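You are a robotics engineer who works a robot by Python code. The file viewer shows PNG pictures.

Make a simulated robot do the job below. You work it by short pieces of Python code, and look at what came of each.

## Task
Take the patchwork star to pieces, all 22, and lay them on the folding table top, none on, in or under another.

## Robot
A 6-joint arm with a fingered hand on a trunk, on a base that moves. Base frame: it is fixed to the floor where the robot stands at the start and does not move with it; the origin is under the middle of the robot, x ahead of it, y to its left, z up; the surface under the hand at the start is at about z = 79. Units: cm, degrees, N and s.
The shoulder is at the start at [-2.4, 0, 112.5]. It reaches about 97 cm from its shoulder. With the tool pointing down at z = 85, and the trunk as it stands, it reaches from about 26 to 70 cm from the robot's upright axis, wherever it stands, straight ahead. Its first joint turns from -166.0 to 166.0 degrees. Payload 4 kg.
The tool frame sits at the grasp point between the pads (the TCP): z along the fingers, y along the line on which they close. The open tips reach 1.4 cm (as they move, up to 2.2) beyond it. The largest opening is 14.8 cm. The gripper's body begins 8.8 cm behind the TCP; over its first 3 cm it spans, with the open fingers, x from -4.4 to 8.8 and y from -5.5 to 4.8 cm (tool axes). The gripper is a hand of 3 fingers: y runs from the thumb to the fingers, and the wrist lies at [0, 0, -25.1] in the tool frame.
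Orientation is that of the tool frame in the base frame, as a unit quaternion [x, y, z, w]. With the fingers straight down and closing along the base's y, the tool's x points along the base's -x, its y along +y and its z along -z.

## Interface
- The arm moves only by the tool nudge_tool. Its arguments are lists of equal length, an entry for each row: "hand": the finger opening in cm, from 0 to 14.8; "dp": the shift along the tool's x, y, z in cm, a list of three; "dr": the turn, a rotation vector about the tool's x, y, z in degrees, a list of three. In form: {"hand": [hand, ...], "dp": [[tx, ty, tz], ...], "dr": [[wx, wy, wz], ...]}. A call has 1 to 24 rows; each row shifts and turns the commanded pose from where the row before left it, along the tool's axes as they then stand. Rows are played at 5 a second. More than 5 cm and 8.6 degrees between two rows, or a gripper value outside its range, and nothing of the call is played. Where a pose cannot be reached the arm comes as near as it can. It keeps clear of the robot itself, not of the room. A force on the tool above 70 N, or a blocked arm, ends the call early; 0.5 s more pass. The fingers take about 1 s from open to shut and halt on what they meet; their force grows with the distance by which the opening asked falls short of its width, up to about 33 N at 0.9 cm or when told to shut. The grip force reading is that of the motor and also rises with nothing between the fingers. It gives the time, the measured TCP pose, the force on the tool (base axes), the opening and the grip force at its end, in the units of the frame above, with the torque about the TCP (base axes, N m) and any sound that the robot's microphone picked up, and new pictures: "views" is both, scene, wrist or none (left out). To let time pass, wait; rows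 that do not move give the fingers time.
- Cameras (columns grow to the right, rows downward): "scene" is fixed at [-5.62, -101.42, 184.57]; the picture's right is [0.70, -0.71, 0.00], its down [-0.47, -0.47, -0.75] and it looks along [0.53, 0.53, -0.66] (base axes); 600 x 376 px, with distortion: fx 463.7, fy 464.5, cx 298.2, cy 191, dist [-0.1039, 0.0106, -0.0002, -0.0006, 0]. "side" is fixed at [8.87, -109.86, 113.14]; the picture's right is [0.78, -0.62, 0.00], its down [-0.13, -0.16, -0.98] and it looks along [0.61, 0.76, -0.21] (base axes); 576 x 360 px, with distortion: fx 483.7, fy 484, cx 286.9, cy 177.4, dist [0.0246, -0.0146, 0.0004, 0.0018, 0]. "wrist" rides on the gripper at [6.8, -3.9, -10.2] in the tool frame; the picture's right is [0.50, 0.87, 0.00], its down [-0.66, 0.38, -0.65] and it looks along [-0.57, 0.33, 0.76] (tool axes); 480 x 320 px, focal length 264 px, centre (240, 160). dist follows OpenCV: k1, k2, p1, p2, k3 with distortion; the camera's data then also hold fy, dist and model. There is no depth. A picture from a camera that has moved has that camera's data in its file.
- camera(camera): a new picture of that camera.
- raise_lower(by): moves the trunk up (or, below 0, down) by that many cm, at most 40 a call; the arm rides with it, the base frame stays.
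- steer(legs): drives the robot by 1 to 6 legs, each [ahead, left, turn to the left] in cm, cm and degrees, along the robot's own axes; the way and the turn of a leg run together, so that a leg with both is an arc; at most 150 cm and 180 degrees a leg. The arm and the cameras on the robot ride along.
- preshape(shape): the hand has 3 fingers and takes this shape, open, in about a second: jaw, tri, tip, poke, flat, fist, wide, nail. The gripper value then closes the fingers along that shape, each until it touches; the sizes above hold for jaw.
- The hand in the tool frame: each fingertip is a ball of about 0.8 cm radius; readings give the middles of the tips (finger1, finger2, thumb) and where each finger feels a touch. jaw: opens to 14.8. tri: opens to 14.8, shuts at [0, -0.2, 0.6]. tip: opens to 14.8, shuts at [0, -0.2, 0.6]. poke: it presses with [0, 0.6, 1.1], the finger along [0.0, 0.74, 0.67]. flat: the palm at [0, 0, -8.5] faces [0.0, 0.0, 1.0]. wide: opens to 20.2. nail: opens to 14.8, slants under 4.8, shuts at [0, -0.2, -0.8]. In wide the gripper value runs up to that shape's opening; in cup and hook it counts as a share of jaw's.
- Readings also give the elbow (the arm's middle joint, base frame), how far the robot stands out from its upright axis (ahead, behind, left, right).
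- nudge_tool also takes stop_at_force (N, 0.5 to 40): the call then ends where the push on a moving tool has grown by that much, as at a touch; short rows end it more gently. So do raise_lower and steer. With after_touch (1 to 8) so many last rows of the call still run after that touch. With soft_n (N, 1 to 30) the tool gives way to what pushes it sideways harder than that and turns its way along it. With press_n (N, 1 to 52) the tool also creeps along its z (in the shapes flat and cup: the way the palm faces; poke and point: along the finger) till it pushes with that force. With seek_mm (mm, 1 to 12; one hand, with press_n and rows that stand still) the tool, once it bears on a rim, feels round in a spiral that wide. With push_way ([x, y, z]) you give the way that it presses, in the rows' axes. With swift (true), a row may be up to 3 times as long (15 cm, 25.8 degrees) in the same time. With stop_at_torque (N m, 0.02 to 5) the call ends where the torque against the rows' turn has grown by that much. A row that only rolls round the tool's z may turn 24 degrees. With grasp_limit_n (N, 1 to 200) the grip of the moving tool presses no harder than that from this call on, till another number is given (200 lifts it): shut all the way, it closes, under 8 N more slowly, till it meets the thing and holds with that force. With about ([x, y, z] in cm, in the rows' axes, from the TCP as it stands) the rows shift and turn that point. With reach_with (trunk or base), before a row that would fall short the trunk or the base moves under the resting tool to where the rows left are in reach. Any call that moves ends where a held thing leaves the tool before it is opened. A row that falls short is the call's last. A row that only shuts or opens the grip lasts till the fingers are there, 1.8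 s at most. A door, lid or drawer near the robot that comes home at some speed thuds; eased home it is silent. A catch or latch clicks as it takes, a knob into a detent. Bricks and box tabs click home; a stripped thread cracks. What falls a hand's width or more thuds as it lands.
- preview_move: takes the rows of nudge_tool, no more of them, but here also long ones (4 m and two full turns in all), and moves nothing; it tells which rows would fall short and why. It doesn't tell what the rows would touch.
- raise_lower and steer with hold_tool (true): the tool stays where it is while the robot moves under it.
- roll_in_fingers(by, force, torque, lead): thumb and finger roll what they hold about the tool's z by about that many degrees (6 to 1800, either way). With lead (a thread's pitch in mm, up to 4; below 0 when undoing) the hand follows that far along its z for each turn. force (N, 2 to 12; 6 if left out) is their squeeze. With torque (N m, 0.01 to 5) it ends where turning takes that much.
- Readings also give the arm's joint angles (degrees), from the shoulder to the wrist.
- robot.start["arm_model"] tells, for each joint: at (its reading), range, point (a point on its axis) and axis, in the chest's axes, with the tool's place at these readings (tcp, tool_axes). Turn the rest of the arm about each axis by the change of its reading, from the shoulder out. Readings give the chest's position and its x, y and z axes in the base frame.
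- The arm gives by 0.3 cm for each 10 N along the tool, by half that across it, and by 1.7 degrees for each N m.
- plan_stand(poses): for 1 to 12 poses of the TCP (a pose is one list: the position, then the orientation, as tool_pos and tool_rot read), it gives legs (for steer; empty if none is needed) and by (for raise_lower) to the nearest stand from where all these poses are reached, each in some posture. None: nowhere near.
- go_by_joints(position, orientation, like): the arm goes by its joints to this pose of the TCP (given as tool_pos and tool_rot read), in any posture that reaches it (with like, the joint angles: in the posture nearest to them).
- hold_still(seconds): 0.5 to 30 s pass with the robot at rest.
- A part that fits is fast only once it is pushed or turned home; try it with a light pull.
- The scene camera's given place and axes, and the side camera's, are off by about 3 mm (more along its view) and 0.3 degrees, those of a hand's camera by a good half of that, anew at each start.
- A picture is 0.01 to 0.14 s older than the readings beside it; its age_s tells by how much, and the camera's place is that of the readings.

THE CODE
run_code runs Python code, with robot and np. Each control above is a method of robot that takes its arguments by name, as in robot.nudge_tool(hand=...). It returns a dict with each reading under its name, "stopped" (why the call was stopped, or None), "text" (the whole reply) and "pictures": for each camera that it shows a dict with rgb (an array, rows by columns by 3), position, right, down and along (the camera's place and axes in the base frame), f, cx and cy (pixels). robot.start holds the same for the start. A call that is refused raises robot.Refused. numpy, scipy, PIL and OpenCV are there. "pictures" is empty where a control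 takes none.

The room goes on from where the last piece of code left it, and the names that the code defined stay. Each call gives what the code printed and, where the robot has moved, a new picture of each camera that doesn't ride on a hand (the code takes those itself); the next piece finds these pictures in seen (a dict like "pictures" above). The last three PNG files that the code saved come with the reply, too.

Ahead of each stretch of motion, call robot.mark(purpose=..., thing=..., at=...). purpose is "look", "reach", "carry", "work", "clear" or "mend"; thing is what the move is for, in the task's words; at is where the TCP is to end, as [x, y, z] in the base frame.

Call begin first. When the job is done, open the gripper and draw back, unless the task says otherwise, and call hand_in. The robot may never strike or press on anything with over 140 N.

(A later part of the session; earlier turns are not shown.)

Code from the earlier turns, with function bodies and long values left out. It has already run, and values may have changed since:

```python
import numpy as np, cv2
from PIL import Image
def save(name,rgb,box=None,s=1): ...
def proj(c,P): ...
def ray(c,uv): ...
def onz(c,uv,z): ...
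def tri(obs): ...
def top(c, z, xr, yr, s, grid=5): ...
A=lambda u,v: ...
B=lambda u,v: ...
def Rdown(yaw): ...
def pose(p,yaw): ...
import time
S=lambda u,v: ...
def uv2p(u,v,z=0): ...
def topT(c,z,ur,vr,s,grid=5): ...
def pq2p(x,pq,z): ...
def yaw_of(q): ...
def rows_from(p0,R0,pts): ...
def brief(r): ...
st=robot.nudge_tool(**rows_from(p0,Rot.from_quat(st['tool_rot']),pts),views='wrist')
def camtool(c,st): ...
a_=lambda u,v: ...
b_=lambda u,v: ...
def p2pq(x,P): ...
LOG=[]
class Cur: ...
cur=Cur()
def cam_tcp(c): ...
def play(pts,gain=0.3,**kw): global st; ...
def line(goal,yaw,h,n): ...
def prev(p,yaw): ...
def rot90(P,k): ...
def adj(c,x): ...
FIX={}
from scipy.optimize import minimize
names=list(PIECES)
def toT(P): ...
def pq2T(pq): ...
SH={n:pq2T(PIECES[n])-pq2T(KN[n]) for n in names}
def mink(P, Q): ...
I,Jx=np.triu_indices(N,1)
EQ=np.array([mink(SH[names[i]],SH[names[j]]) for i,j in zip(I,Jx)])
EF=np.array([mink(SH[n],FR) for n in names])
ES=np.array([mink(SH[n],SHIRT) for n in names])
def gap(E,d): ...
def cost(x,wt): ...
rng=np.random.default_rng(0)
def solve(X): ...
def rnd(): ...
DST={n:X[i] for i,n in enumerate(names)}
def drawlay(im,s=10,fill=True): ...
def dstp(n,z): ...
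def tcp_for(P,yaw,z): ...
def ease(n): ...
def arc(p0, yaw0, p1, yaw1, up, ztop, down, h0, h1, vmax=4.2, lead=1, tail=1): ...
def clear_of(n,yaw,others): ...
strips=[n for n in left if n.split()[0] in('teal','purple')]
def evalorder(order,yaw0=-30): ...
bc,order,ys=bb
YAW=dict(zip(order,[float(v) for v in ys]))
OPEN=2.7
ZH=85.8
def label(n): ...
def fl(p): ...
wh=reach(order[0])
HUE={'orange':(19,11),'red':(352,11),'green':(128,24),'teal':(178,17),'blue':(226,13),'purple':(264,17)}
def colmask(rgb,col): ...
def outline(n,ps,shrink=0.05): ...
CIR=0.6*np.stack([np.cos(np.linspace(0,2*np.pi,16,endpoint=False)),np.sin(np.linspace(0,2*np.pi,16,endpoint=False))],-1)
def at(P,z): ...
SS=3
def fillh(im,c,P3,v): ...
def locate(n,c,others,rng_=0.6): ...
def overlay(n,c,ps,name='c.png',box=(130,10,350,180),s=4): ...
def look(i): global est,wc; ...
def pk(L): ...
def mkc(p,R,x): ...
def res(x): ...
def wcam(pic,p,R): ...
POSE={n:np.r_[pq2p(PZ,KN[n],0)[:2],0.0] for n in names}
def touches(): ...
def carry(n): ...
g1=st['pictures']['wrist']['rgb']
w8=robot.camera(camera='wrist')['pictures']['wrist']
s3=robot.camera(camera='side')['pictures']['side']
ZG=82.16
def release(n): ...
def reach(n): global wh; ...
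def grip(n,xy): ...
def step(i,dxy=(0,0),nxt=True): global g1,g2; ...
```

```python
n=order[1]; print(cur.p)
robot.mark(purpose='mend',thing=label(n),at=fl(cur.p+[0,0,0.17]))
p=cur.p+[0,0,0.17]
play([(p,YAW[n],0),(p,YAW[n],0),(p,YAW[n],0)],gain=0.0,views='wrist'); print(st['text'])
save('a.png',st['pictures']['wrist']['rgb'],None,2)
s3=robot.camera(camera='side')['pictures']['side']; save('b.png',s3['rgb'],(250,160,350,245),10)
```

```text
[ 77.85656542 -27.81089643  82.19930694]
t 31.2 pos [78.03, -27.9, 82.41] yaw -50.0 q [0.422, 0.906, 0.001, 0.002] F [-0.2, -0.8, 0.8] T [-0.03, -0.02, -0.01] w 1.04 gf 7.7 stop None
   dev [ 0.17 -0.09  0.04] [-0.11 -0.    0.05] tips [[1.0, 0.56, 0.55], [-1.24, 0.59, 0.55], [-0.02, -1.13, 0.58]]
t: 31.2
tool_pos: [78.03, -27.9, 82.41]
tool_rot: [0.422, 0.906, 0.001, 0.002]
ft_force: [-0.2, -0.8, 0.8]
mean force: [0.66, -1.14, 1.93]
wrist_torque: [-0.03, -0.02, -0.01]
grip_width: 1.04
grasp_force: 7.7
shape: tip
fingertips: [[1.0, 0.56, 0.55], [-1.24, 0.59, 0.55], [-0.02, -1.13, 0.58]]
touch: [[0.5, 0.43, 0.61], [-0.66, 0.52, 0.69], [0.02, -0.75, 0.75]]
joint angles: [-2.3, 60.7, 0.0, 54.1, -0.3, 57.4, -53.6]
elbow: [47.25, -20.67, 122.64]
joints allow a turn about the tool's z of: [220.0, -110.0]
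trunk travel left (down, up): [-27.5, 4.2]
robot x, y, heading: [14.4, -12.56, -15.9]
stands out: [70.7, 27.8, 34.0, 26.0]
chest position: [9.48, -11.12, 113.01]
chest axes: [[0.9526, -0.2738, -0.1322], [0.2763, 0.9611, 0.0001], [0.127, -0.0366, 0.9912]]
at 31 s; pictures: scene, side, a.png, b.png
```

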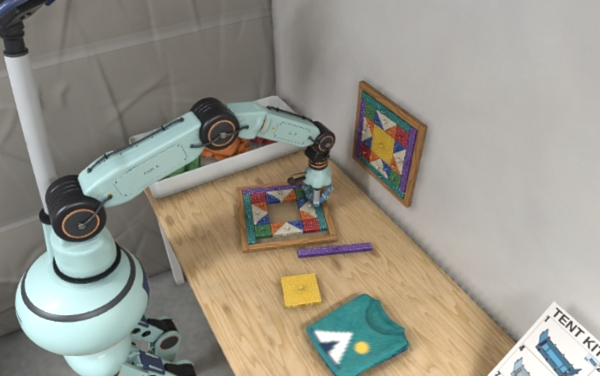

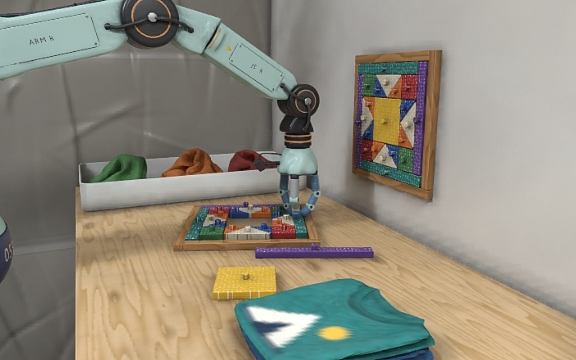

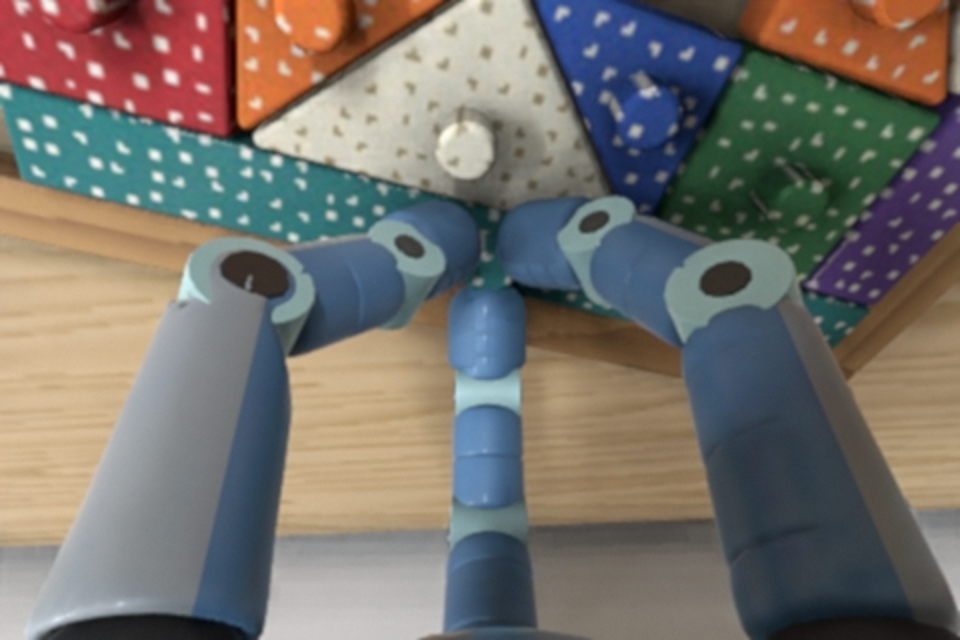

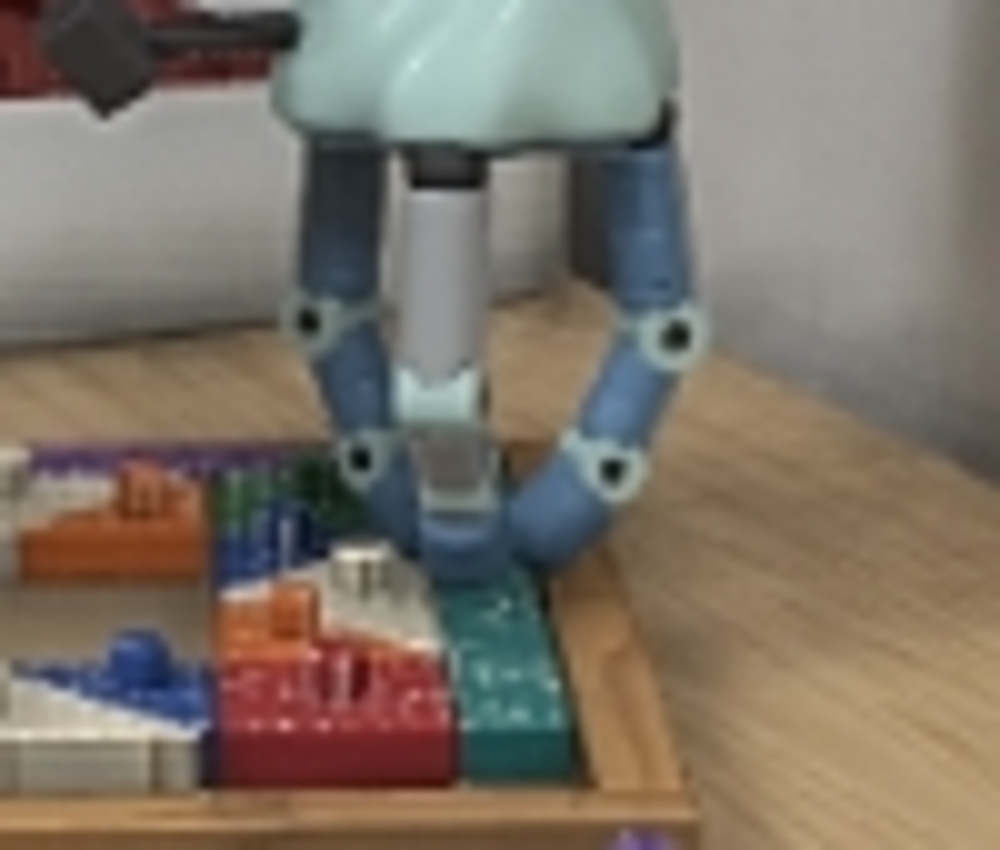

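```python
ZG=82.35; ZP=81.84
def carry(n):
    yw=YAW[n]; g=tcp_for(dstp(n,0),yw,ZP)
    robot.mark(purpose='carry',thing=label(n),at=fl(g))
    pts=arc(cur.p,yw,g,yw,[ZG+0.35,ZG+1.05,ZG+1.95,ZG+2.9,ZG+3.75,ZG+4.3],ZG+4.5,[86.4,85.5,84.3,83.1,82.3,ZP+0.15,ZP],0,0,lead=2,tail=3,vmax=4.0)
    assert len(pts)<=24,len(pts)
    play(pts,gain=0.15,views='wrist'); print('   touch',touches(),[l for l in st['text'].split('\n') if 'sound' in l or 'heard' in l])
    return held()
def held():
    t=touches()
    return 0.8<st['grip_width']<2.1 and st['grasp_force']>5 and t is not None and all(k is not None for k in t) and not st['stopped']
def grip(n,xy):
    g=tcp_for(xy,YAW[n],ZG); yw=YAW[n]
    pts=[(np.r_[g[:2],z],yw,h) for z,h in ((85.0,OPEN),(83.9,OPEN),(83.05,OPEN),(82.58,OPEN),(82.42,2.3),(ZG,1.9),(ZG,1.5),(ZG,0))]
    play(pts,gain=0.15,views='wrist'); print('   touch',touches())
    return held()
ok=carry(order[1]); save('a.png',st['pictures']['wrist']['rgb'],None,1.5)
if ok: release(order[1]); reach(order[2]); look(2)
```

```text
t 35.5 pos [52.13, -13.34, 81.8] yaw -50.0 q [0.422, 0.906, 0.001, 0.001] F [0.0, -0.1, 0.8] T [0.02, 0.0, -0.04] w 1.04 gf 7.6 stop None
   dev [ 0.13 -0.14 -0.04] [-0.01 -0.06  0.05] tips [[1.1, 0.58, 0.51], [-1.07, 0.66, 0.63], [-0.02, -1.13, 0.58]]
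   touch [[0.48, 0.4, 0.53], [-0.71, 0.43, 0.67], [0.01, -0.58, 0.6]] []
t 37.0 pos [51.96, -13.28, 82.35] yaw -50.0 q [0.422, 0.906, 0.001, 0.001] F [0.3, -0.5, -0.6] T [0.01, 0.01, 0.01] w 2.77 gf 0.1 stop None
   dev [-0.05 -0.06  0.06] None tips [[1.83, 1.13, 0.62], [-1.83, 1.02, 0.58], [-0.01, -2.31, 0.6]]
t 39.1 pos [61.49, -17.58, 85.71] yaw -49.9 q [0.422, 0.907, 0.001, 0.0] F [0.1, -0.4, -0.9] T [0.01, -0.03, 0.02] w 2.7 gf 0.1 stop None
   dev [ 0.14 -0.2  -0.09] [ 0.01 -0.23 -0.08] tips [[1.83, 1.13, 0.62], [-1.83, 1.02, 0.58], [0.05, -2.27, 0.59]]
white near shift [ 0.01  0.27 -0.72]
at 39 s; pictures: scene, side, a.png, c.png
```

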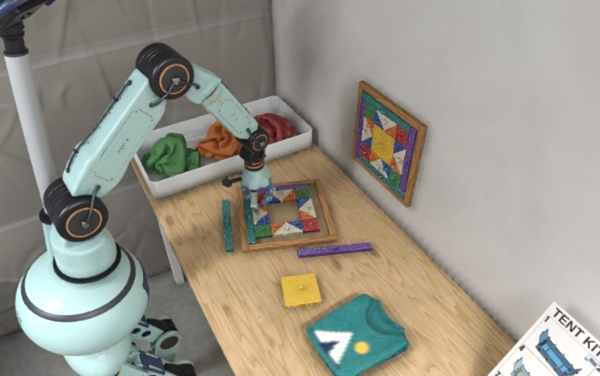

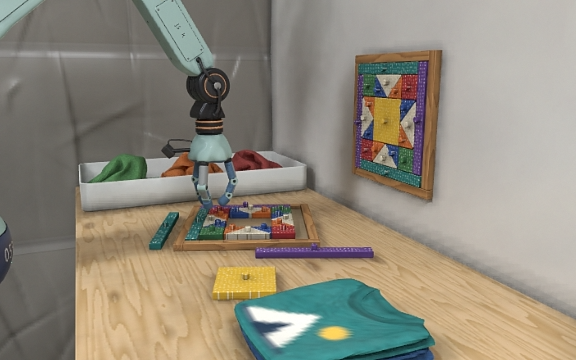

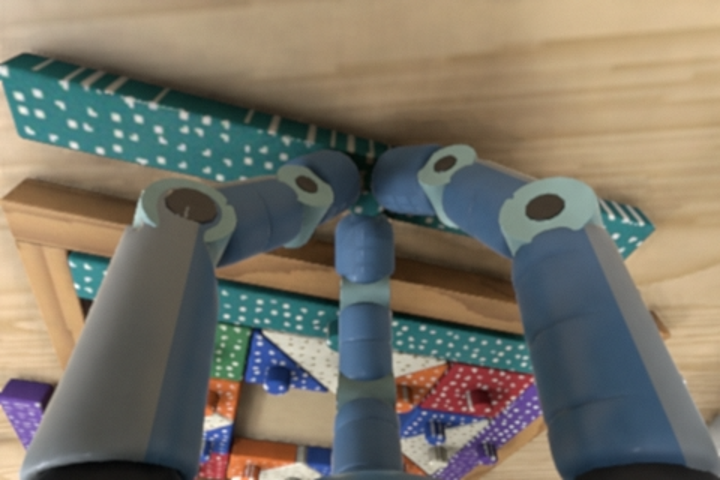

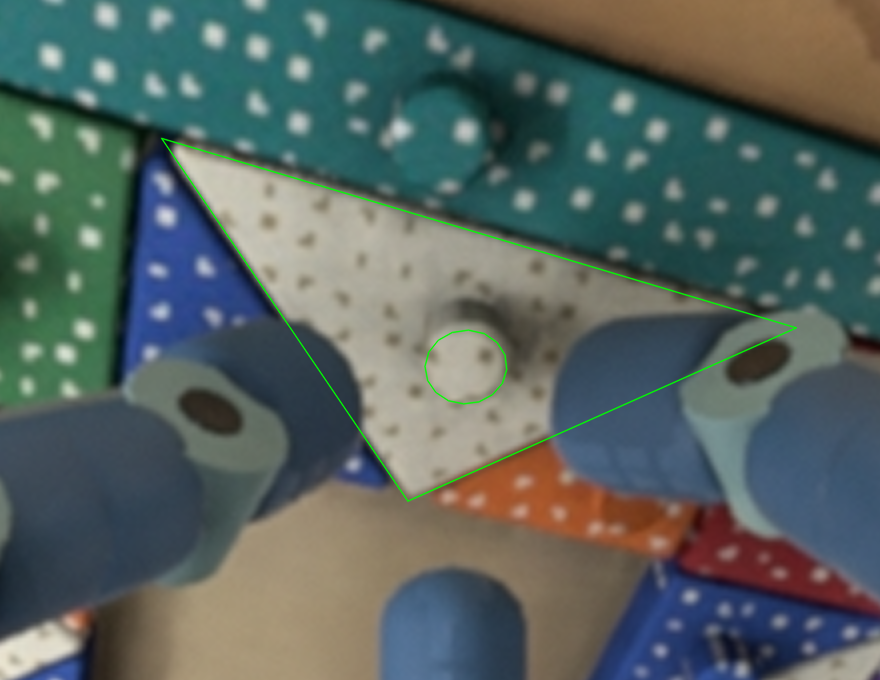

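```python
def step(i,dxy=(0,0),nxt=True):
    global g1,g2
    n=order[i]; lk=np.radians(YAW[n]+30)
    xy=est[:2]+(0.0 if n.startswith('white') else 0.06)*np.array([np.cos(lk),np.sin(lk)])+np.array(dxy)
    ok=grip(n,xy); g1=st['pictures']['wrist']['rgb']
    if not ok: save('a.png',g1,None,2); print('GRIP NOT OK'); return
    ok=carry(n); g2=st['pictures']['wrist']['rgb']
    save('a.png',np.hstack([g1,g2]),None,1.3)
    if not ok: print('CARRY NOT OK'); return
    release(n)
    if nxt and i+1<len(order): reach(order[i+1]); look(i+1)
step(2)
```

```text
t 41.3 pos [61.31, -17.14, 82.4] yaw -49.9 q [0.422, 0.907, 0.0, 0.001] F [1.0, -1.5, 1.2] T [-0.02, 0.02, -0.01] w 1.92 gf 5.9 stop None
   dev [-0.05 -0.03  0.05] [-0.09 -0.01 -0.06] tips [[0.94, 0.58, 0.28], [-1.11, 0.84, 0.35], [0.0, -1.36, 0.39]]
   touch [[0.35, 0.23, 0.48], [-0.69, 0.2, 0.48], [-0.26, -0.95, 0.73]]
t 45.9 pos [33.55, -33.55, 81.92] yaw -49.9 q [0.422, 0.907, -0.002, 0.0] F [-0.6, -0.1, 1.6] T [0.01, 0.0, 0.0] w 1.6 gf 5.8 stop None
   dev [-0.08  0.09  0.08] [-0.07 -0.08 -0.05] tips [[0.92, 0.46, 0.32], [-1.07, 0.56, 0.5], [0.03, -1.44, 0.58]]
   touch [[0.43, 0.26, 0.58], [-0.69, 0.16, 0.59], [0.02, -0.79, 0.68]] []
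t 46.8 pos [33.56, -33.64, 82.28] yaw -50.1 q [0.423, 0.906, -0.002, 0.0] F [-0.6, -0.3, -1.1] T [-0.03, 0.01, 0.02] w 2.48 gf 0.1 stop None
   dev [-0.06 -0.   -0.01] None tips [[1.27, 0.75, 0.24], [-1.59, 0.88, 0.49], [0.0, -1.97, 0.52]]
t 50.2 pos [66.78, -29.54, 85.77] yaw -44.8 q [0.381, 0.925, -0.002, -0.002] F [0.1, -0.2, 0.5] T [0.01, -0.01, -0.02] w 2.73 gf 0.1 stop None
   dev [ 0.01 -0.05 -0.03] [-0.11 -0.07 -0.01] tips [[1.78, 1.15, 0.57], [-1.86, 1.13, 0.68], [0.03, -2.11, 0.62]]
blue right shift [-0.12 -0.08 -0.36]
at 50 s; pictures: scene, side, a.png, c.png
```

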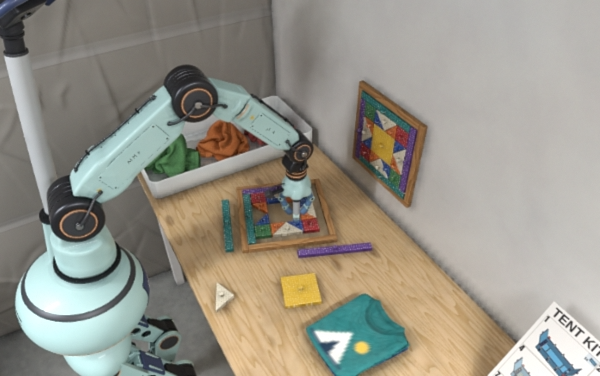

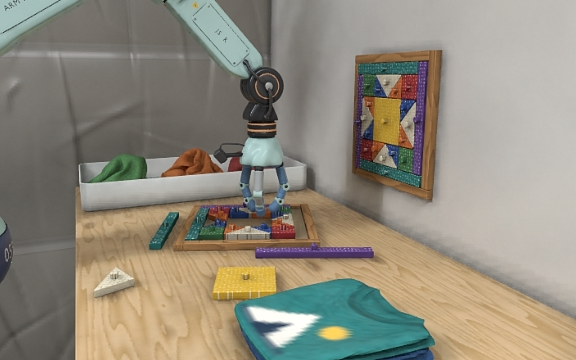

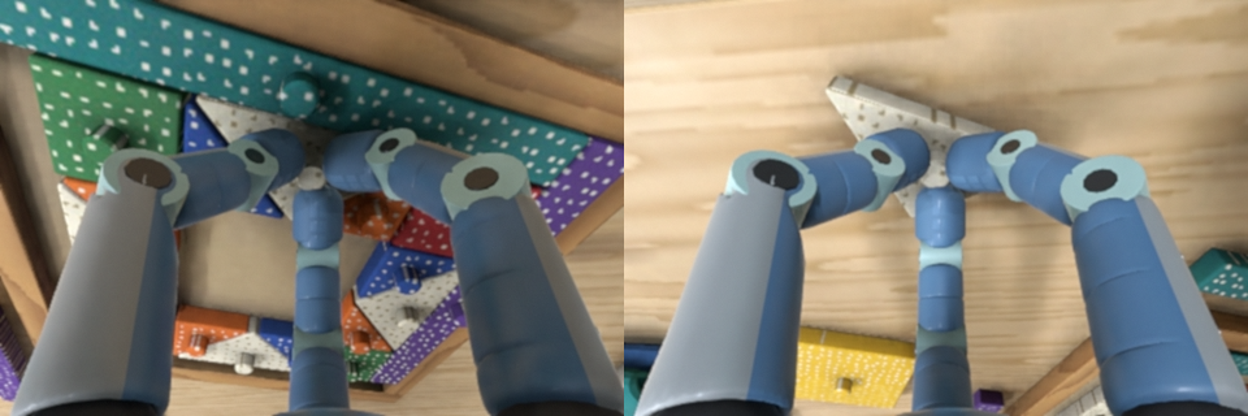

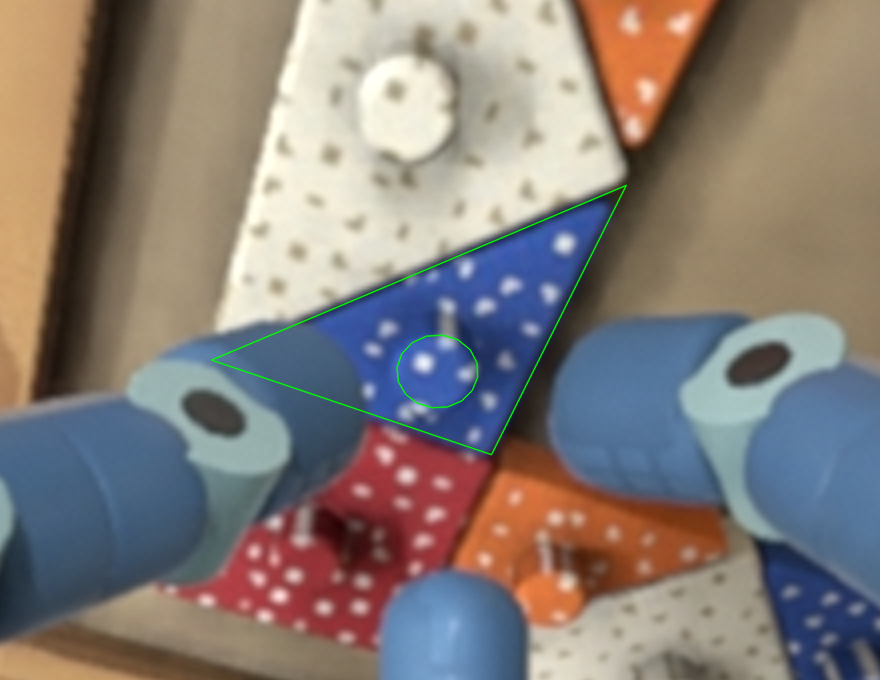

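```python
ZG=82.2; ZP=81.8
def grip(n,xy):
    g=tcp_for(xy,YAW[n],ZG); yw=YAW[n]
    pts=[(np.r_[g[:2],z],yw,h) for z,h in ((85.0,OPEN),(83.9,OPEN),(83.05,OPEN),(82.62,2.3),(82.45,2.3),(82.25,2.3),(ZG,0),(ZG,0))]
    play(pts,gain=0.15,views='wrist'); print('   touch',touches())
    return held()
step(3)
```

```text
t 52.8 pos [66.79, -29.44, 82.43] yaw -44.9 q [0.382, 0.924, -0.001, 0.0] F [-0.1, 0.1, 4.5] T [-0.03, 0.04, 0.01] w 1.12 gf 8.0 stop None
   dev [0.09 0.14 0.23] [0.17 0.03 0.18] tips [[0.76, 0.54, 0.51], [-1.13, 0.73, 0.46], [0.02, -1.37, 0.53]]
   touch [[0.28, 0.17, 0.63], [-0.67, 0.32, 0.69], [-0.04, -0.99, 0.95]]
t 57.8 pos [41.93, -6.37, 81.81] yaw -44.9 q [0.382, 0.924, 0.002, 0.0] F [-1.3, 0.4, 0.5] T [-0.03, -0.01, 0.01] w 1.19 gf 8.0 stop None
   dev [0.12 0.13 0.01] [0.02 0.18 0.05] tips [[0.83, 0.43, 0.44], [-1.13, 0.64, 0.4], [0.02, -1.37, 0.53]]
   touch [[0.28, 0.24, 0.61], [-0.76, 0.14, 0.6], [-0.1, -0.92, 0.69]] []
t 58.7 pos [41.86, -6.37, 82.19] yaw -44.9 q [0.382, 0.924, 0.002, 0.001] F [-0.4, -0.1, -0.4] T [0.01, -0.01, -0.01] w 2.71 gf 0.1 stop None
   dev [ 0.04  0.11 -0.06] None tips [[1.6, 0.84, 0.52], [-1.8, 0.99, 0.63], [-0.07, -2.18, 0.61]]
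t 61.5 pos [64.82, -15.57, 85.75] yaw -44.9 q [0.382, 0.924, 0.002, 0.0] F [0.1, -0.5, 0.1] T [-0.01, 0.01, 0.0] w 2.81 gf 0.1 stop None
   dev [ 0.21  0.11 -0.05] [ 0.06 -0.04 -0.15] tips [[1.93, 1.2, 0.53], [-1.9, 1.12, 0.57], [-0.07, -2.18, 0.61]]
orange near shift [-0.02  0.08  0.  ]
at 62 s; pictures: scene, side, a.png, c.png
```

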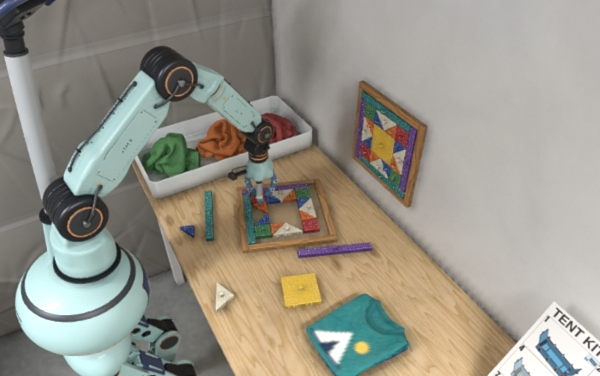

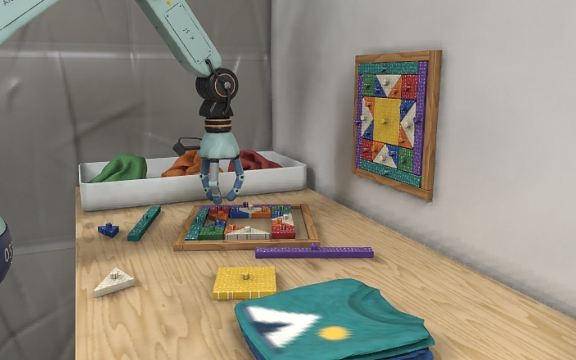

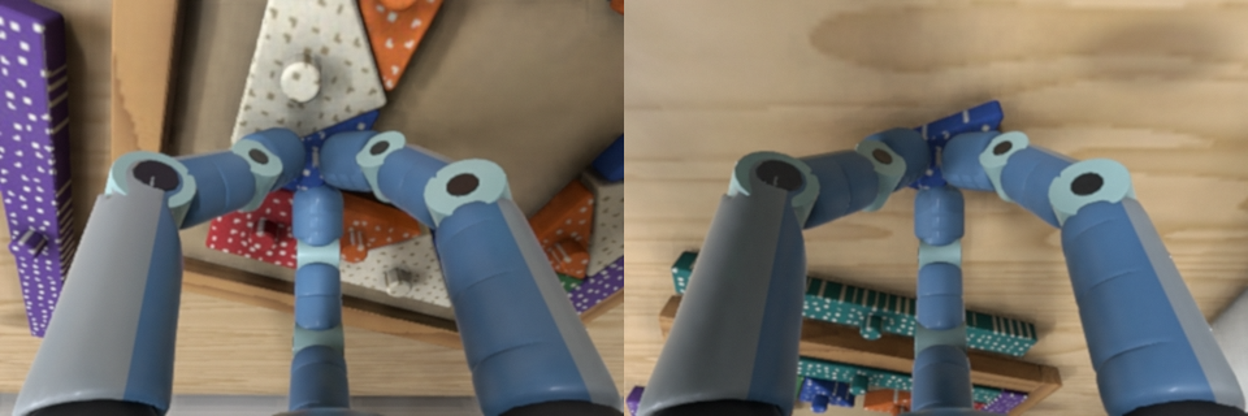

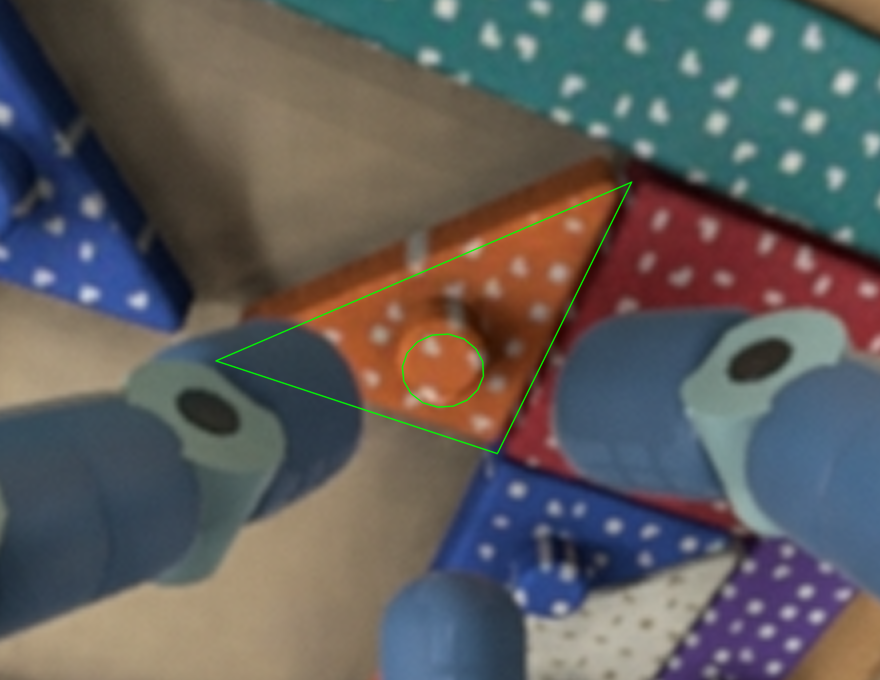

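```python
ZG=82.23
def step(i,dxy=(0,0),nxt=True):
    global g1,g2
    n=order[i]
    ok=grip(n,est[:2]+np.array(dxy)); g1=st['pictures']['wrist']['rgb']
    if not ok: save('a.png',g1,None,2); print('GRIP NOT OK'); return False
    ok=carry(n); g2=st['pictures']['wrist']['rgb']; strip.append(np.hstack([g1,g2]))
    if not ok: print('CARRY NOT OK'); return False
    release(n)
    if nxt and i+1<len(order):
        reach(order[i+1]); look(i+1); ovs.append(np.array(Image.open('c.png').resize((550,425))))
        return np.linalg.norm((est-POSE[order[i+1]])[:2])<0.42 and abs(est[2])<5
    return True
def steps(ii,dxy=(0,0)):
    global strip,ovs
    strip=[]; ovs=[]
    for k,i in enumerate(ii):
        if not step(i,dxy if k==0 else (0,0)): print('halt after',i); break
    if strip: save('b.png',np.vstack(strip))
    if ovs: save('c.png',np.hstack(ovs))
steps([4,5],(-0.09,0.0))
```

```text
t 64.3 pos [64.52, -15.7, 82.46] yaw -45.1 q [0.384, 0.924, -0.001, 0.001] F [-0.5, 0.2, 5.6] T [-0.1, -0.01, -0.04] w 1.02 gf 8.0 stop None
   dev [ 0.02 -0.1   0.23] [-0.09  0.08  0.14] tips [[0.84, 0.5, 0.47], [-1.09, 0.67, 0.51], [-0.07, -1.42, 0.71]]
   touch [[0.26, 0.28, 0.64], [-0.81, 0.44, 0.91], [-0.34, -1.1, 1.05]]
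t 68.5 pos [38.43, -29.47, 81.83] yaw -44.8 q [0.381, 0.924, -0.002, 0.001] F [-0.5, 0.6, 2.9] T [-0.03, 0.01, -0.02] w 1.05 gf 7.5 stop None
   dev [-0.11 -0.02  0.03] [-0.14 -0.22  0.04] tips [[0.84, 0.5, 0.47], [-1.17, 0.62, 0.51], [-0.07, -1.42, 0.71]]
   touch [[0.41, 0.24, 0.59], [-0.65, 0.33, 0.59], [-0.11, -0.79, 0.64]] []
t 69.4 pos [38.44, -29.5, 82.34] yaw -45.0 q [0.383, 0.924, -0.001, 0.0] F [0.3, -0.5, -0.2] T [0.0, -0.01, -0.02] w 2.61 gf 0.1 stop None
   dev [-0.08 -0.04  0.08] None tips [[1.76, 0.9, 0.52], [-1.8, 1.12, 0.57], [0.05, -2.18, 0.67]]
t 72.0 pos [61.42, -25.46, 85.7] yaw -25.1 q [0.217, 0.976, -0.001, -0.003] F [-0.1, 0.7, 0.0] T [-0.02, -0.02, 0.01] w 2.75 gf 0.1 stop None
   dev [ 0.01  0.12 -0.1 ] [-0.07  0.28 -0.2 ] tips [[1.82, 0.97, 0.67], [-1.8, 1.12, 0.57], [0.05, -2.18, 0.67]]
orange right shift [-0.01 -0.17  0.  ]
t 74.7 pos [61.32, -25.85, 82.47] yaw -25.2 q [0.218, 0.976, -0.001, -0.002] F [0.8, -0.9, 3.9] T [-0.02, -0.03, 0.01] w 0.82 gf 8.1 stop None
   dev [-0.08 -0.1   0.24] [-0.09 -0.17  0.29] tips [[0.97, 0.56, 0.54], [-1.13, 0.68, 0.56], [0.02, -1.16, 0.61]]
   touch [[0.48, 0.4, 0.63], [-0.54, 0.5, 0.78], [0.11, -0.67, 0.82]]
t 78.4 pos [42.11, -15.59, 82.0] yaw -25.2 q [0.218, 0.976, 0.004, 0.0] F [0.0, 0.5, 1.4] T [0.0, 0.02, 0.02] w 0.87 gf 8.2 stop None
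   dev [ 0.07 -0.16  0.2 ] [-0.01 -0.03  0.13] tips [[1.13, 0.62, 0.63], [-1.13, 0.68, 0.56], [-0.03, -1.16, 0.61]]
   touch [[0.46, 0.31, 0.63], [-0.6, 0.4, 0.65], [0.02, -0.6, 0.61]] []
t 79.3 pos [42.07, -15.32, 82.34] yaw -25.2 q [0.218, 0.976, 0.004, 0.001] F [0.5, 0.8, 0.9] T [0.03, -0.01, -0.02] w 2.46 gf 0.0 stop None
   dev [0.02 0.12 0.07] None tips [[1.75, 1.02, 0.57], [-1.83, 0.98, 0.7], [-0.05, -2.07, 0.57]]
t 81.6 pos [58.24, -16.77, 85.87] yaw -25.2 q [0.218, 0.976, -0.001, 0.0] F [0.0, -0.4, 0.2] T [0.03, 0.01, 0.05] w 2.59 gf 0.1 stop None
   dev [-0.   -0.12  0.07] [-0.1  -0.13 -0.02] tips [[1.84, 1.13, 0.6], [-1.73, 1.05, 0.58], [-0.05, -2.07, 0.57]]
teal near shift [-0.34  0.01  0.75]
at 82 s; pictures: scene, side, b.png, c.png
```

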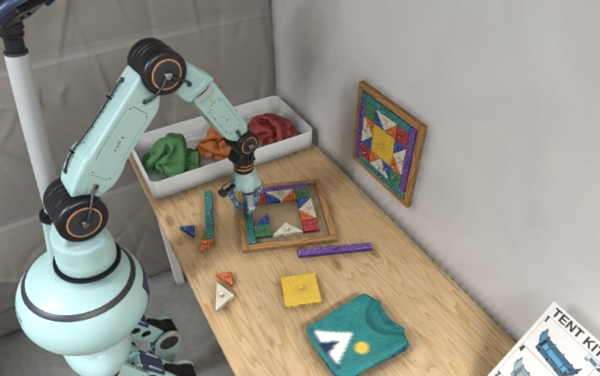

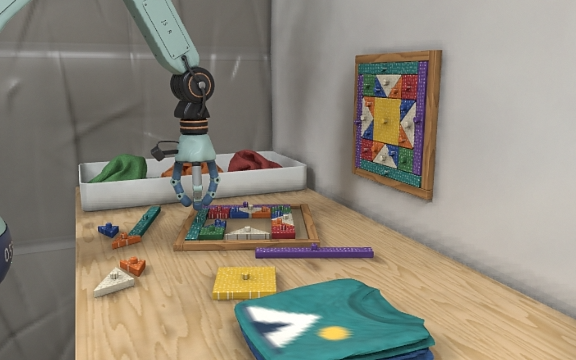

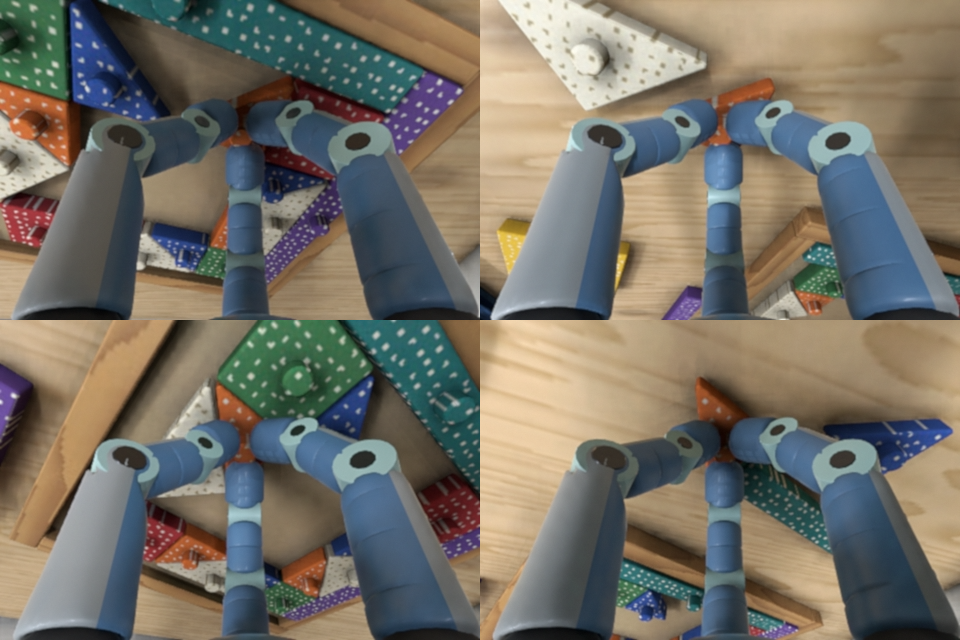

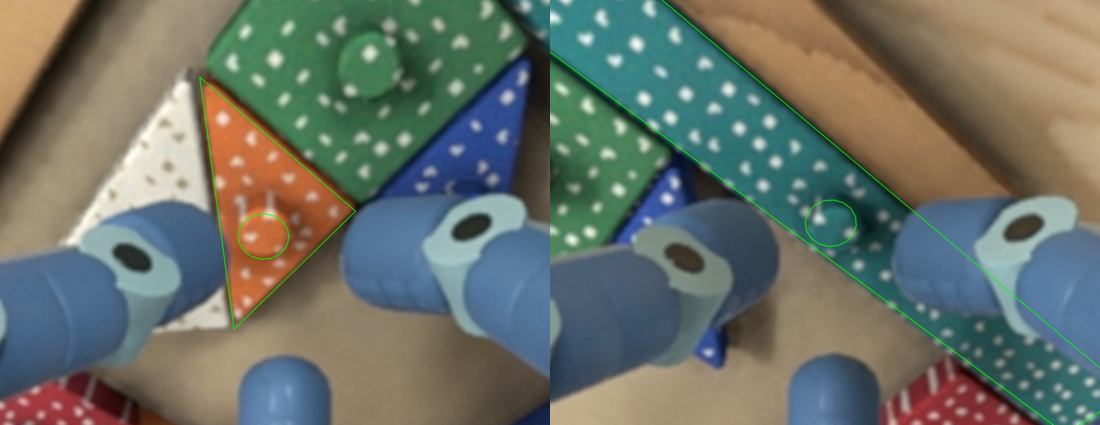

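```python
def fixed(nm):
    return adj(robot.camera(camera=nm)['pictures'][nm],FIX[nm])
s_=fixed('scene'); d_=fixed('side')
def laytop(c,z=80.5,s=14,ur=(33,95),vr=(-45,25)):
    im=topT(c,z,ur,vr,s,grid=0)
    for n in names:
        P=SH[n]+DST[n]; q=np.stack([(vr[1]-P[:,1])*s,(ur[1]-P[:,0])*s],-1).astype(np.int32); cv2.polylines(im,[q],True,(0,0,0),1)
    return im
old=Image.open('a.png'); old.crop((624,0,1248,416)).resize((1248,832),Image.BICUBIC).save('c.png')
save('a.png',laytop(s_)); save('b.png',d_['rgb'],(80,190,240,305),8)
for L in LOG[-18:]: print(np.round(L[0],1),np.round(L[1]-L[0],2),L[3])
```

```text
[ 52.  -13.2  82.3] [-0.05 -0.06  0.06] None
[ 61.3 -17.4  85.8] [ 0.14 -0.2  -0.09] None
[ 61.4 -17.1  82.4] [-0.05 -0.03  0.05] None
[ 33.6 -33.6  81.8] [-0.08  0.09  0.08] None
[ 33.6 -33.6  82.3] [-0.06 -0.   -0.01] None
[ 66.8 -29.5  85.8] [ 0.01 -0.05 -0.03] None
[ 66.7 -29.6  82.2] [0.09 0.14 0.23] None
[41.8 -6.5 81.8] [0.12 0.13 0.01] None
[41.8 -6.5 82.3] [ 0.04  0.11 -0.06] None
[ 64.6 -15.7  85.8] [ 0.21  0.11 -0.05] None
[ 64.5 -15.6  82.2] [ 0.02 -0.1   0.23] None
[ 38.5 -29.4  81.8] [-0.11 -0.02  0.03] None
[ 38.5 -29.5  82.3] [-0.08 -0.04  0.08] None
[ 61.4 -25.6  85.8] [ 0.01  0.12 -0.1 ] None
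[ 61.4 -25.8  82.2] [-0.08 -0.1   0.24] None
[ 42.  -15.4  81.8] [ 0.07 -0.16  0.2 ] None
[ 42.  -15.4  82.3] [0.02 0.12 0.07] None
[ 58.2 -16.6  85.8] [-0.   -0.12  0.07] None
at 82 s; pictures: c.png, a.png, b.png
```

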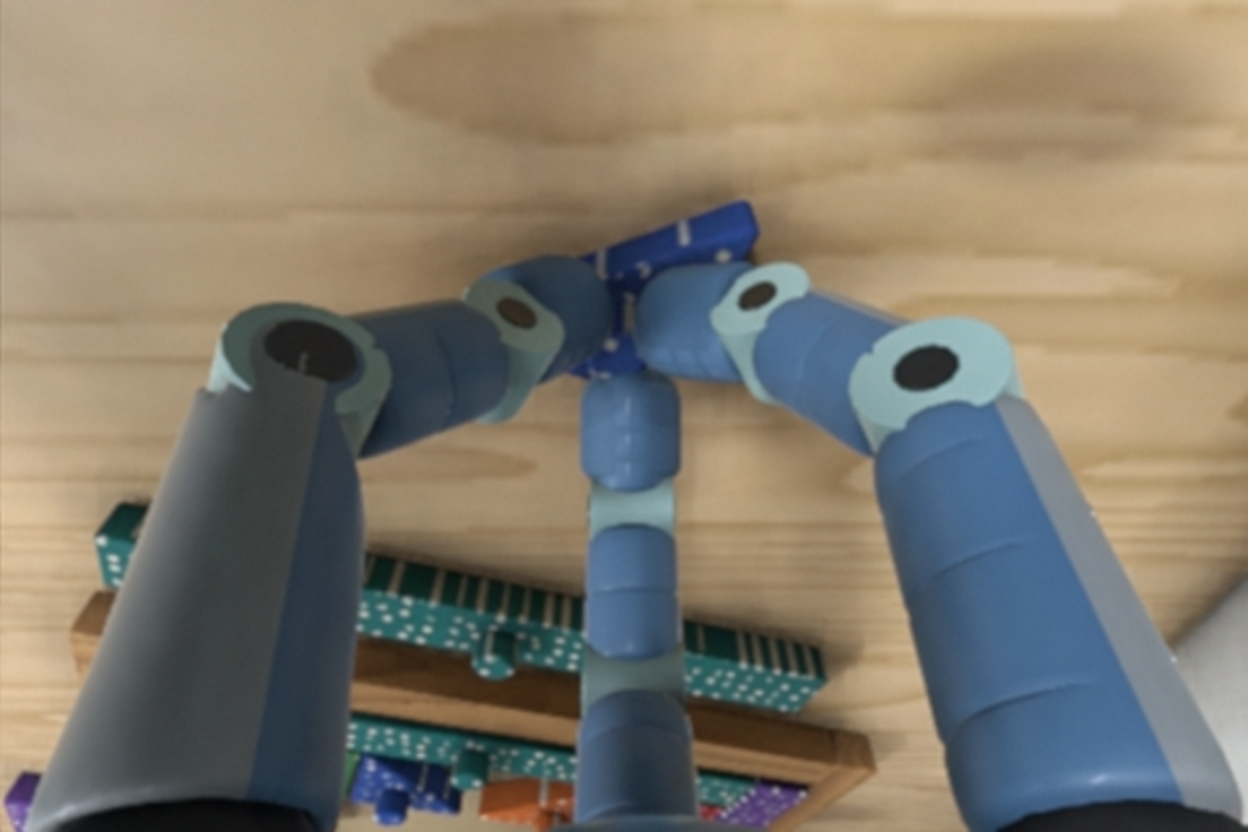

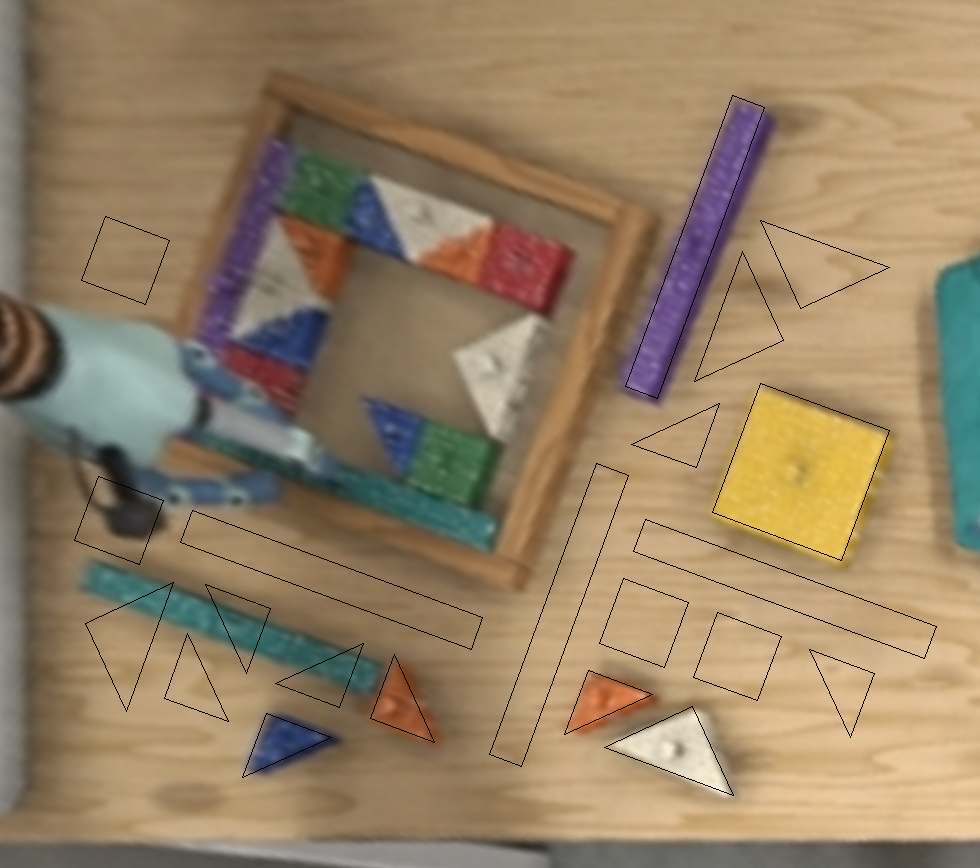

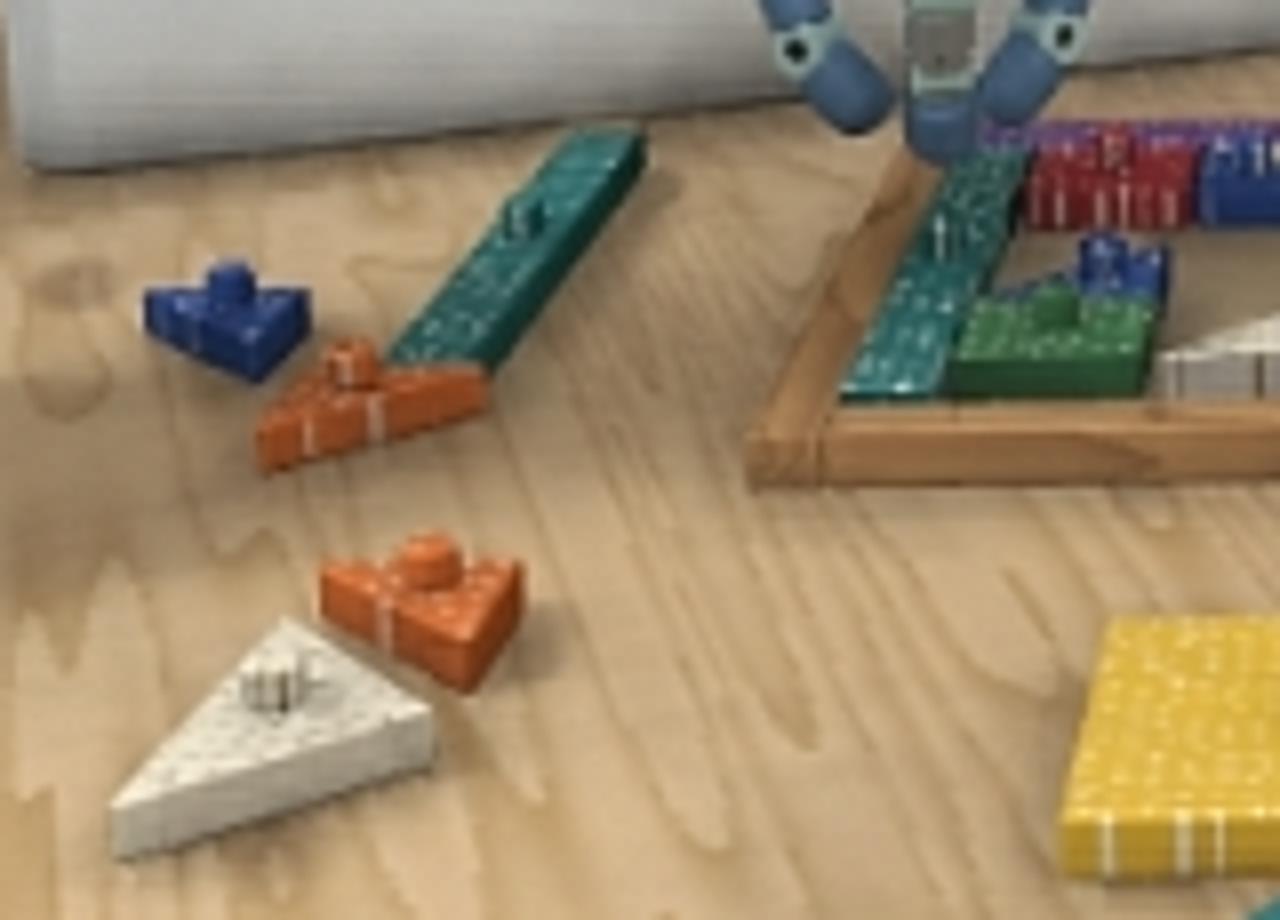

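```python
HUE['yellow']=(47,7)
def colmask2(rgb,col):
    h=cv2.cvtColor(rgb.astype(np.float32)/255,cv2.COLOR_RGB2HSV); H,S_,V=h[...,0],h[...,1],h[...,2]
    if col=='white': return ((S_<0.22)&(V>0.45)&(H>20)&(H<90)).astype(np.float32)
    h0,dh=HUE[col]; smin={'orange':0.58,'yellow':0.58}.get(col,0.25)
    return ((np.abs((H-h0+180)%360-180)<dh+(4 if smin<0.5 else 0))&(S_>smin)).astype(np.float32)
ZTT=80.5
PL={n:np.r_[dstp(n,0)[:2],0.0] for n in ['yellow']+order[:6]}
def fit_fixed(n,ps,cams,z=ZTT,R=0):
    Ms=[cv2.resize(colmask2(c['rgb'],n.split()[0]),None,fx=SS,fy=SS,interpolation=cv2.INTER_LINEAR)*2-1 for c in cams]
    def sc_(ps):
        t=0; O=outline(n,ps)
        for c,M in zip(cams,Ms):
            im=np.zeros(M.shape,np.uint8); fillh(im,c,np.r_[at(O,z),at(O,z-1.5)],1); fillh(im,c,np.r_[at(CIR+ps[:2],z),at(CIR+ps[:2],z+1)],1)
            t-=M[im>0].sum()
        return t
    ps=np.array(ps,float); b=sc_(ps)
    for stp in (1.0,0.5,0.25,0.12,0.06):
        for it in range(8):
            imp=False
            for d in ([1,0,0],[0,1,0],[0.81,-0.59,0],[0.59,0.81,0],[0,0,4 if n in strips else 12]):
                for sg in (1,-1):
                    q=ps+sg*stp*np.array(d); v=sc_(q)
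                    if v<b-1e-6: b=v; ps=q; imp=True
            if not imp: break
    return ps
PL['teal far']=fit_fixed('teal far',np.r_[uv2p(50.4,8.7)[:2],0],[s_,d_])
for n in PL:
    if n!='teal far': q=fit_fixed(n,PL[n],[s_,d_]); print(n,np.round(q-PL[n],2))
print(toT(PL['teal far']),PL['teal far'][2])
def replan(fixed_names,secs=40):
    global EQ,EF,ES,DST,SH
    for n in fixed_names:
        DST[n]=toT(PL[n][:2]); SH[n]=toT(outline(n,PL[n],0))-DST[n]
    EQ=np.array([mink(SH[names[i]],SH[names[j]]) for i,j in zip(I,Jx)])
    free=np.array([n not in fixed_names for n in names]); X0=np.array([DST[n] for n in names])
    def solve2(X):
        x=X[free].ravel()
        def c2(x,wt):
            Y=X0.copy(); Y[free]=x.reshape(-1,2); c,G=cost(Y.ravel(),wt); return c,G.reshape(-1,2)[free].ravel()
        for wt in (0.5,5,60): f=minimize(c2,x,args=(wt,),jac=True,method='L-BFGS-B',options=dict(maxiter=120)); x=f.x
        Y=X0.copy(); Y[free]=x.reshape(-1,2); return f.fun,Y
    best=solve2(X0); t0=time.time(); fi=np.where(free)[0]
    while time.time()-t0<secs:
        X=best[1].copy()
        for _ in range(rng.integers(1,3)):
            if rng.random()<0.4 and len(fi)>1: i,j=rng.choice(fi,2,replace=False); X[[i,j]]=X[[j,i]]
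            else: X[rng.choice(fi)]=rnd()
        s2=solve2(X)
        if s2[0]<best[0]: best=s2
    X=best[1]; DST={n:X[i] for i,n in enumerate(names)}
    g=gap(EQ,X[I]-X[Jx])[0]; m=free[I]|free[Jx]
    print('min gap',g[m].min(),gap(EF,X)[0][free].min(),gap(ES,X)[0][free].min(),'placed',g[~m].min())
    print({n:np.round(DST[n],1).tolist() for n in names if n not in fixed_names})
replan(list(PL),50)
save('a.png',drawlay(topT(s_,80.5,(25,105),(-80,40),10),fill=False))
```

```text
yellow [0.06 0.62 0.  ]
purple right [ 0.25  0.57 -2.  ]
white near [ 0.15  0.51 -0.72]
blue right [ 0.  0. -6.]
orange near [ 0.   -0.25 -3.  ]
orange right [-0.14  0.33  4.44]
[50.73944046 10.47912343] 2.0
min gap 1.344631880677428 2.310676612394886 2.9764037681032818 placed 2.007148424824457
{'blue near': [48.3, -28.6], 'teal near': [50.4, -37.7], 'green near': [50.6, -21.0], 'white right': [46.5, -53.9], 'red far': [44.5, 10.8], 'white far': [76.0, -33.3], 'blue far': [56.7, -22.4], 'orange far': [63.8, -23.8], 'green far': [76.4, 16.0], 'white left': [71.9, -27.9], 'blue left': [44.3, -34.7], 'orange left': [47.3, 16.5], 'purple left': [51.1, -15.0], 'red near': [58.1, 16.5]}
at 82 s; pictures: a.png
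```

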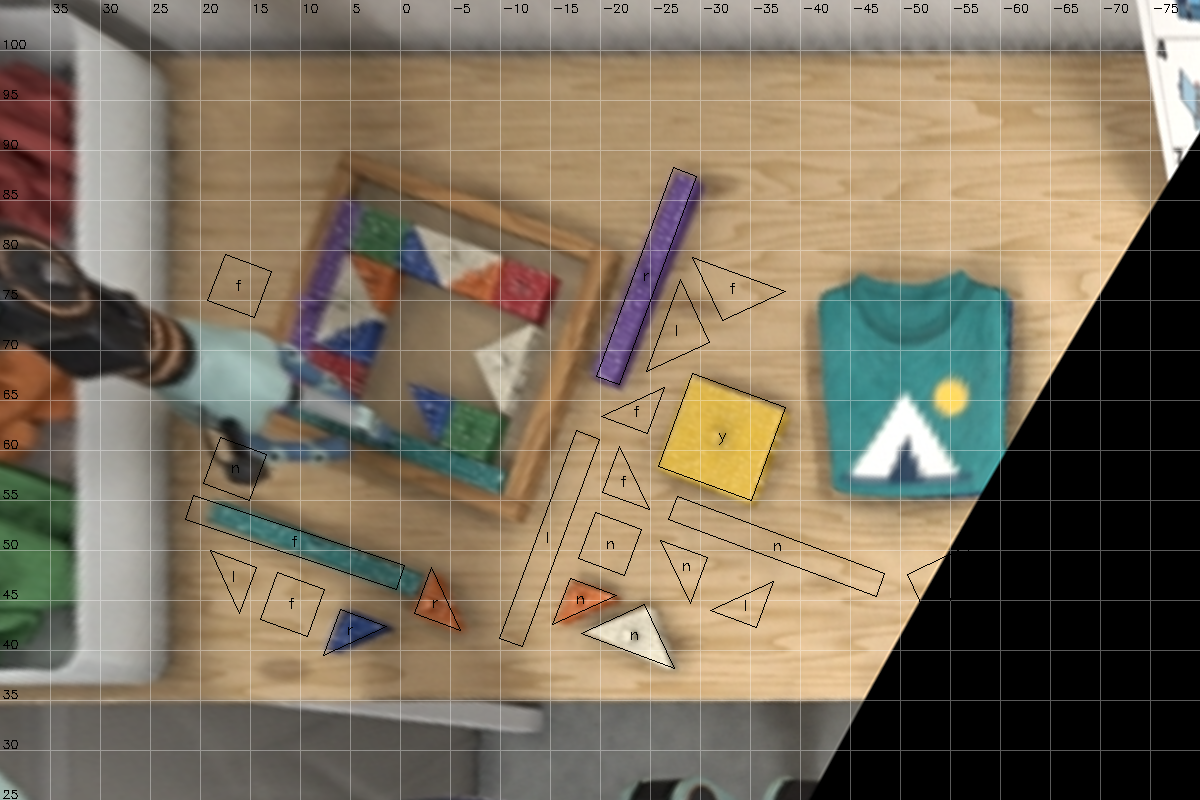

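```python
PL['teal far']=np.r_[uv2p(50.5,8.9)[:2],1.0]
DST['teal near']=np.array([53.6,1.3]); DST['white right']=np.array([50,-34.]); DST['orange left']=np.array([45,-40.])
replan(list(PL),70)
def woodmask(rgb):
    h=cv2.cvtColor(rgb.astype(np.float32)/255,cv2.COLOR_RGB2HSV); H,S_,V=h[...,0],h[...,1],h[...,2]
    return (H>24)&(H<46)&(S_>0.24)&(S_<0.58)&(V>0.2)
def frac(c,P,z):
    im=np.zeros((c['rgb'].shape[0]*SS,c['rgb'].shape[1]*SS),np.uint8); fillh(im,c,at(P,z),1)
    W=cv2.resize(woodmask(c['rgb']).astype(np.uint8),None,fx=SS,fy=SS,interpolation=cv2.INTER_NEAREST)
    return W[im>0].mean() if im.any() else 0.0
def check(n):
    c=fixed('scene'); moved={k:round(float(frac(c,outline(k,ps,0.3),ZTT)),2) for k,ps in PL.items()}
    fr=frac(c,outline(n,np.r_[dstp(n,0)[:2],0],-0.3),79.0)
    bad={k:v for k,v in moved.items() if v>0.3}
    print('   spot of',n,'wood %.2f'%fr,'max wood on laid pieces',max(moved.values()),bad)
    return not bad
check('teal near')
save('a.png',drawlay(topT(s_,80.5,(25,105),(-80,40),10),fill=False))
```

```text
min gap 2.0372689431183852 2.5393330427420757 2.976445756168083 placed 0.9328124027579925
{'blue near': [51.1, -22.1], 'teal near': [56.6, 9.5], 'green near': [43.1, -33.4], 'white right': [49.6, -29.1], 'red far': [49.7, -35.8], 'white far': [76.0, -33.3], 'blue far': [56.7, -22.4], 'orange far': [63.8, -23.8], 'green far': [76.4, 16.0], 'white left': [71.9, -27.9], 'blue left': [42.0, 10.8], 'orange left': [50.5, -5.9], 'purple left': [51.1, -15.0], 'red near': [46.9, 16.5]}
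   spot of teal near wood 0.85 max wood on laid pieces 0.06 {}
at 82 s; pictures: a.png
```

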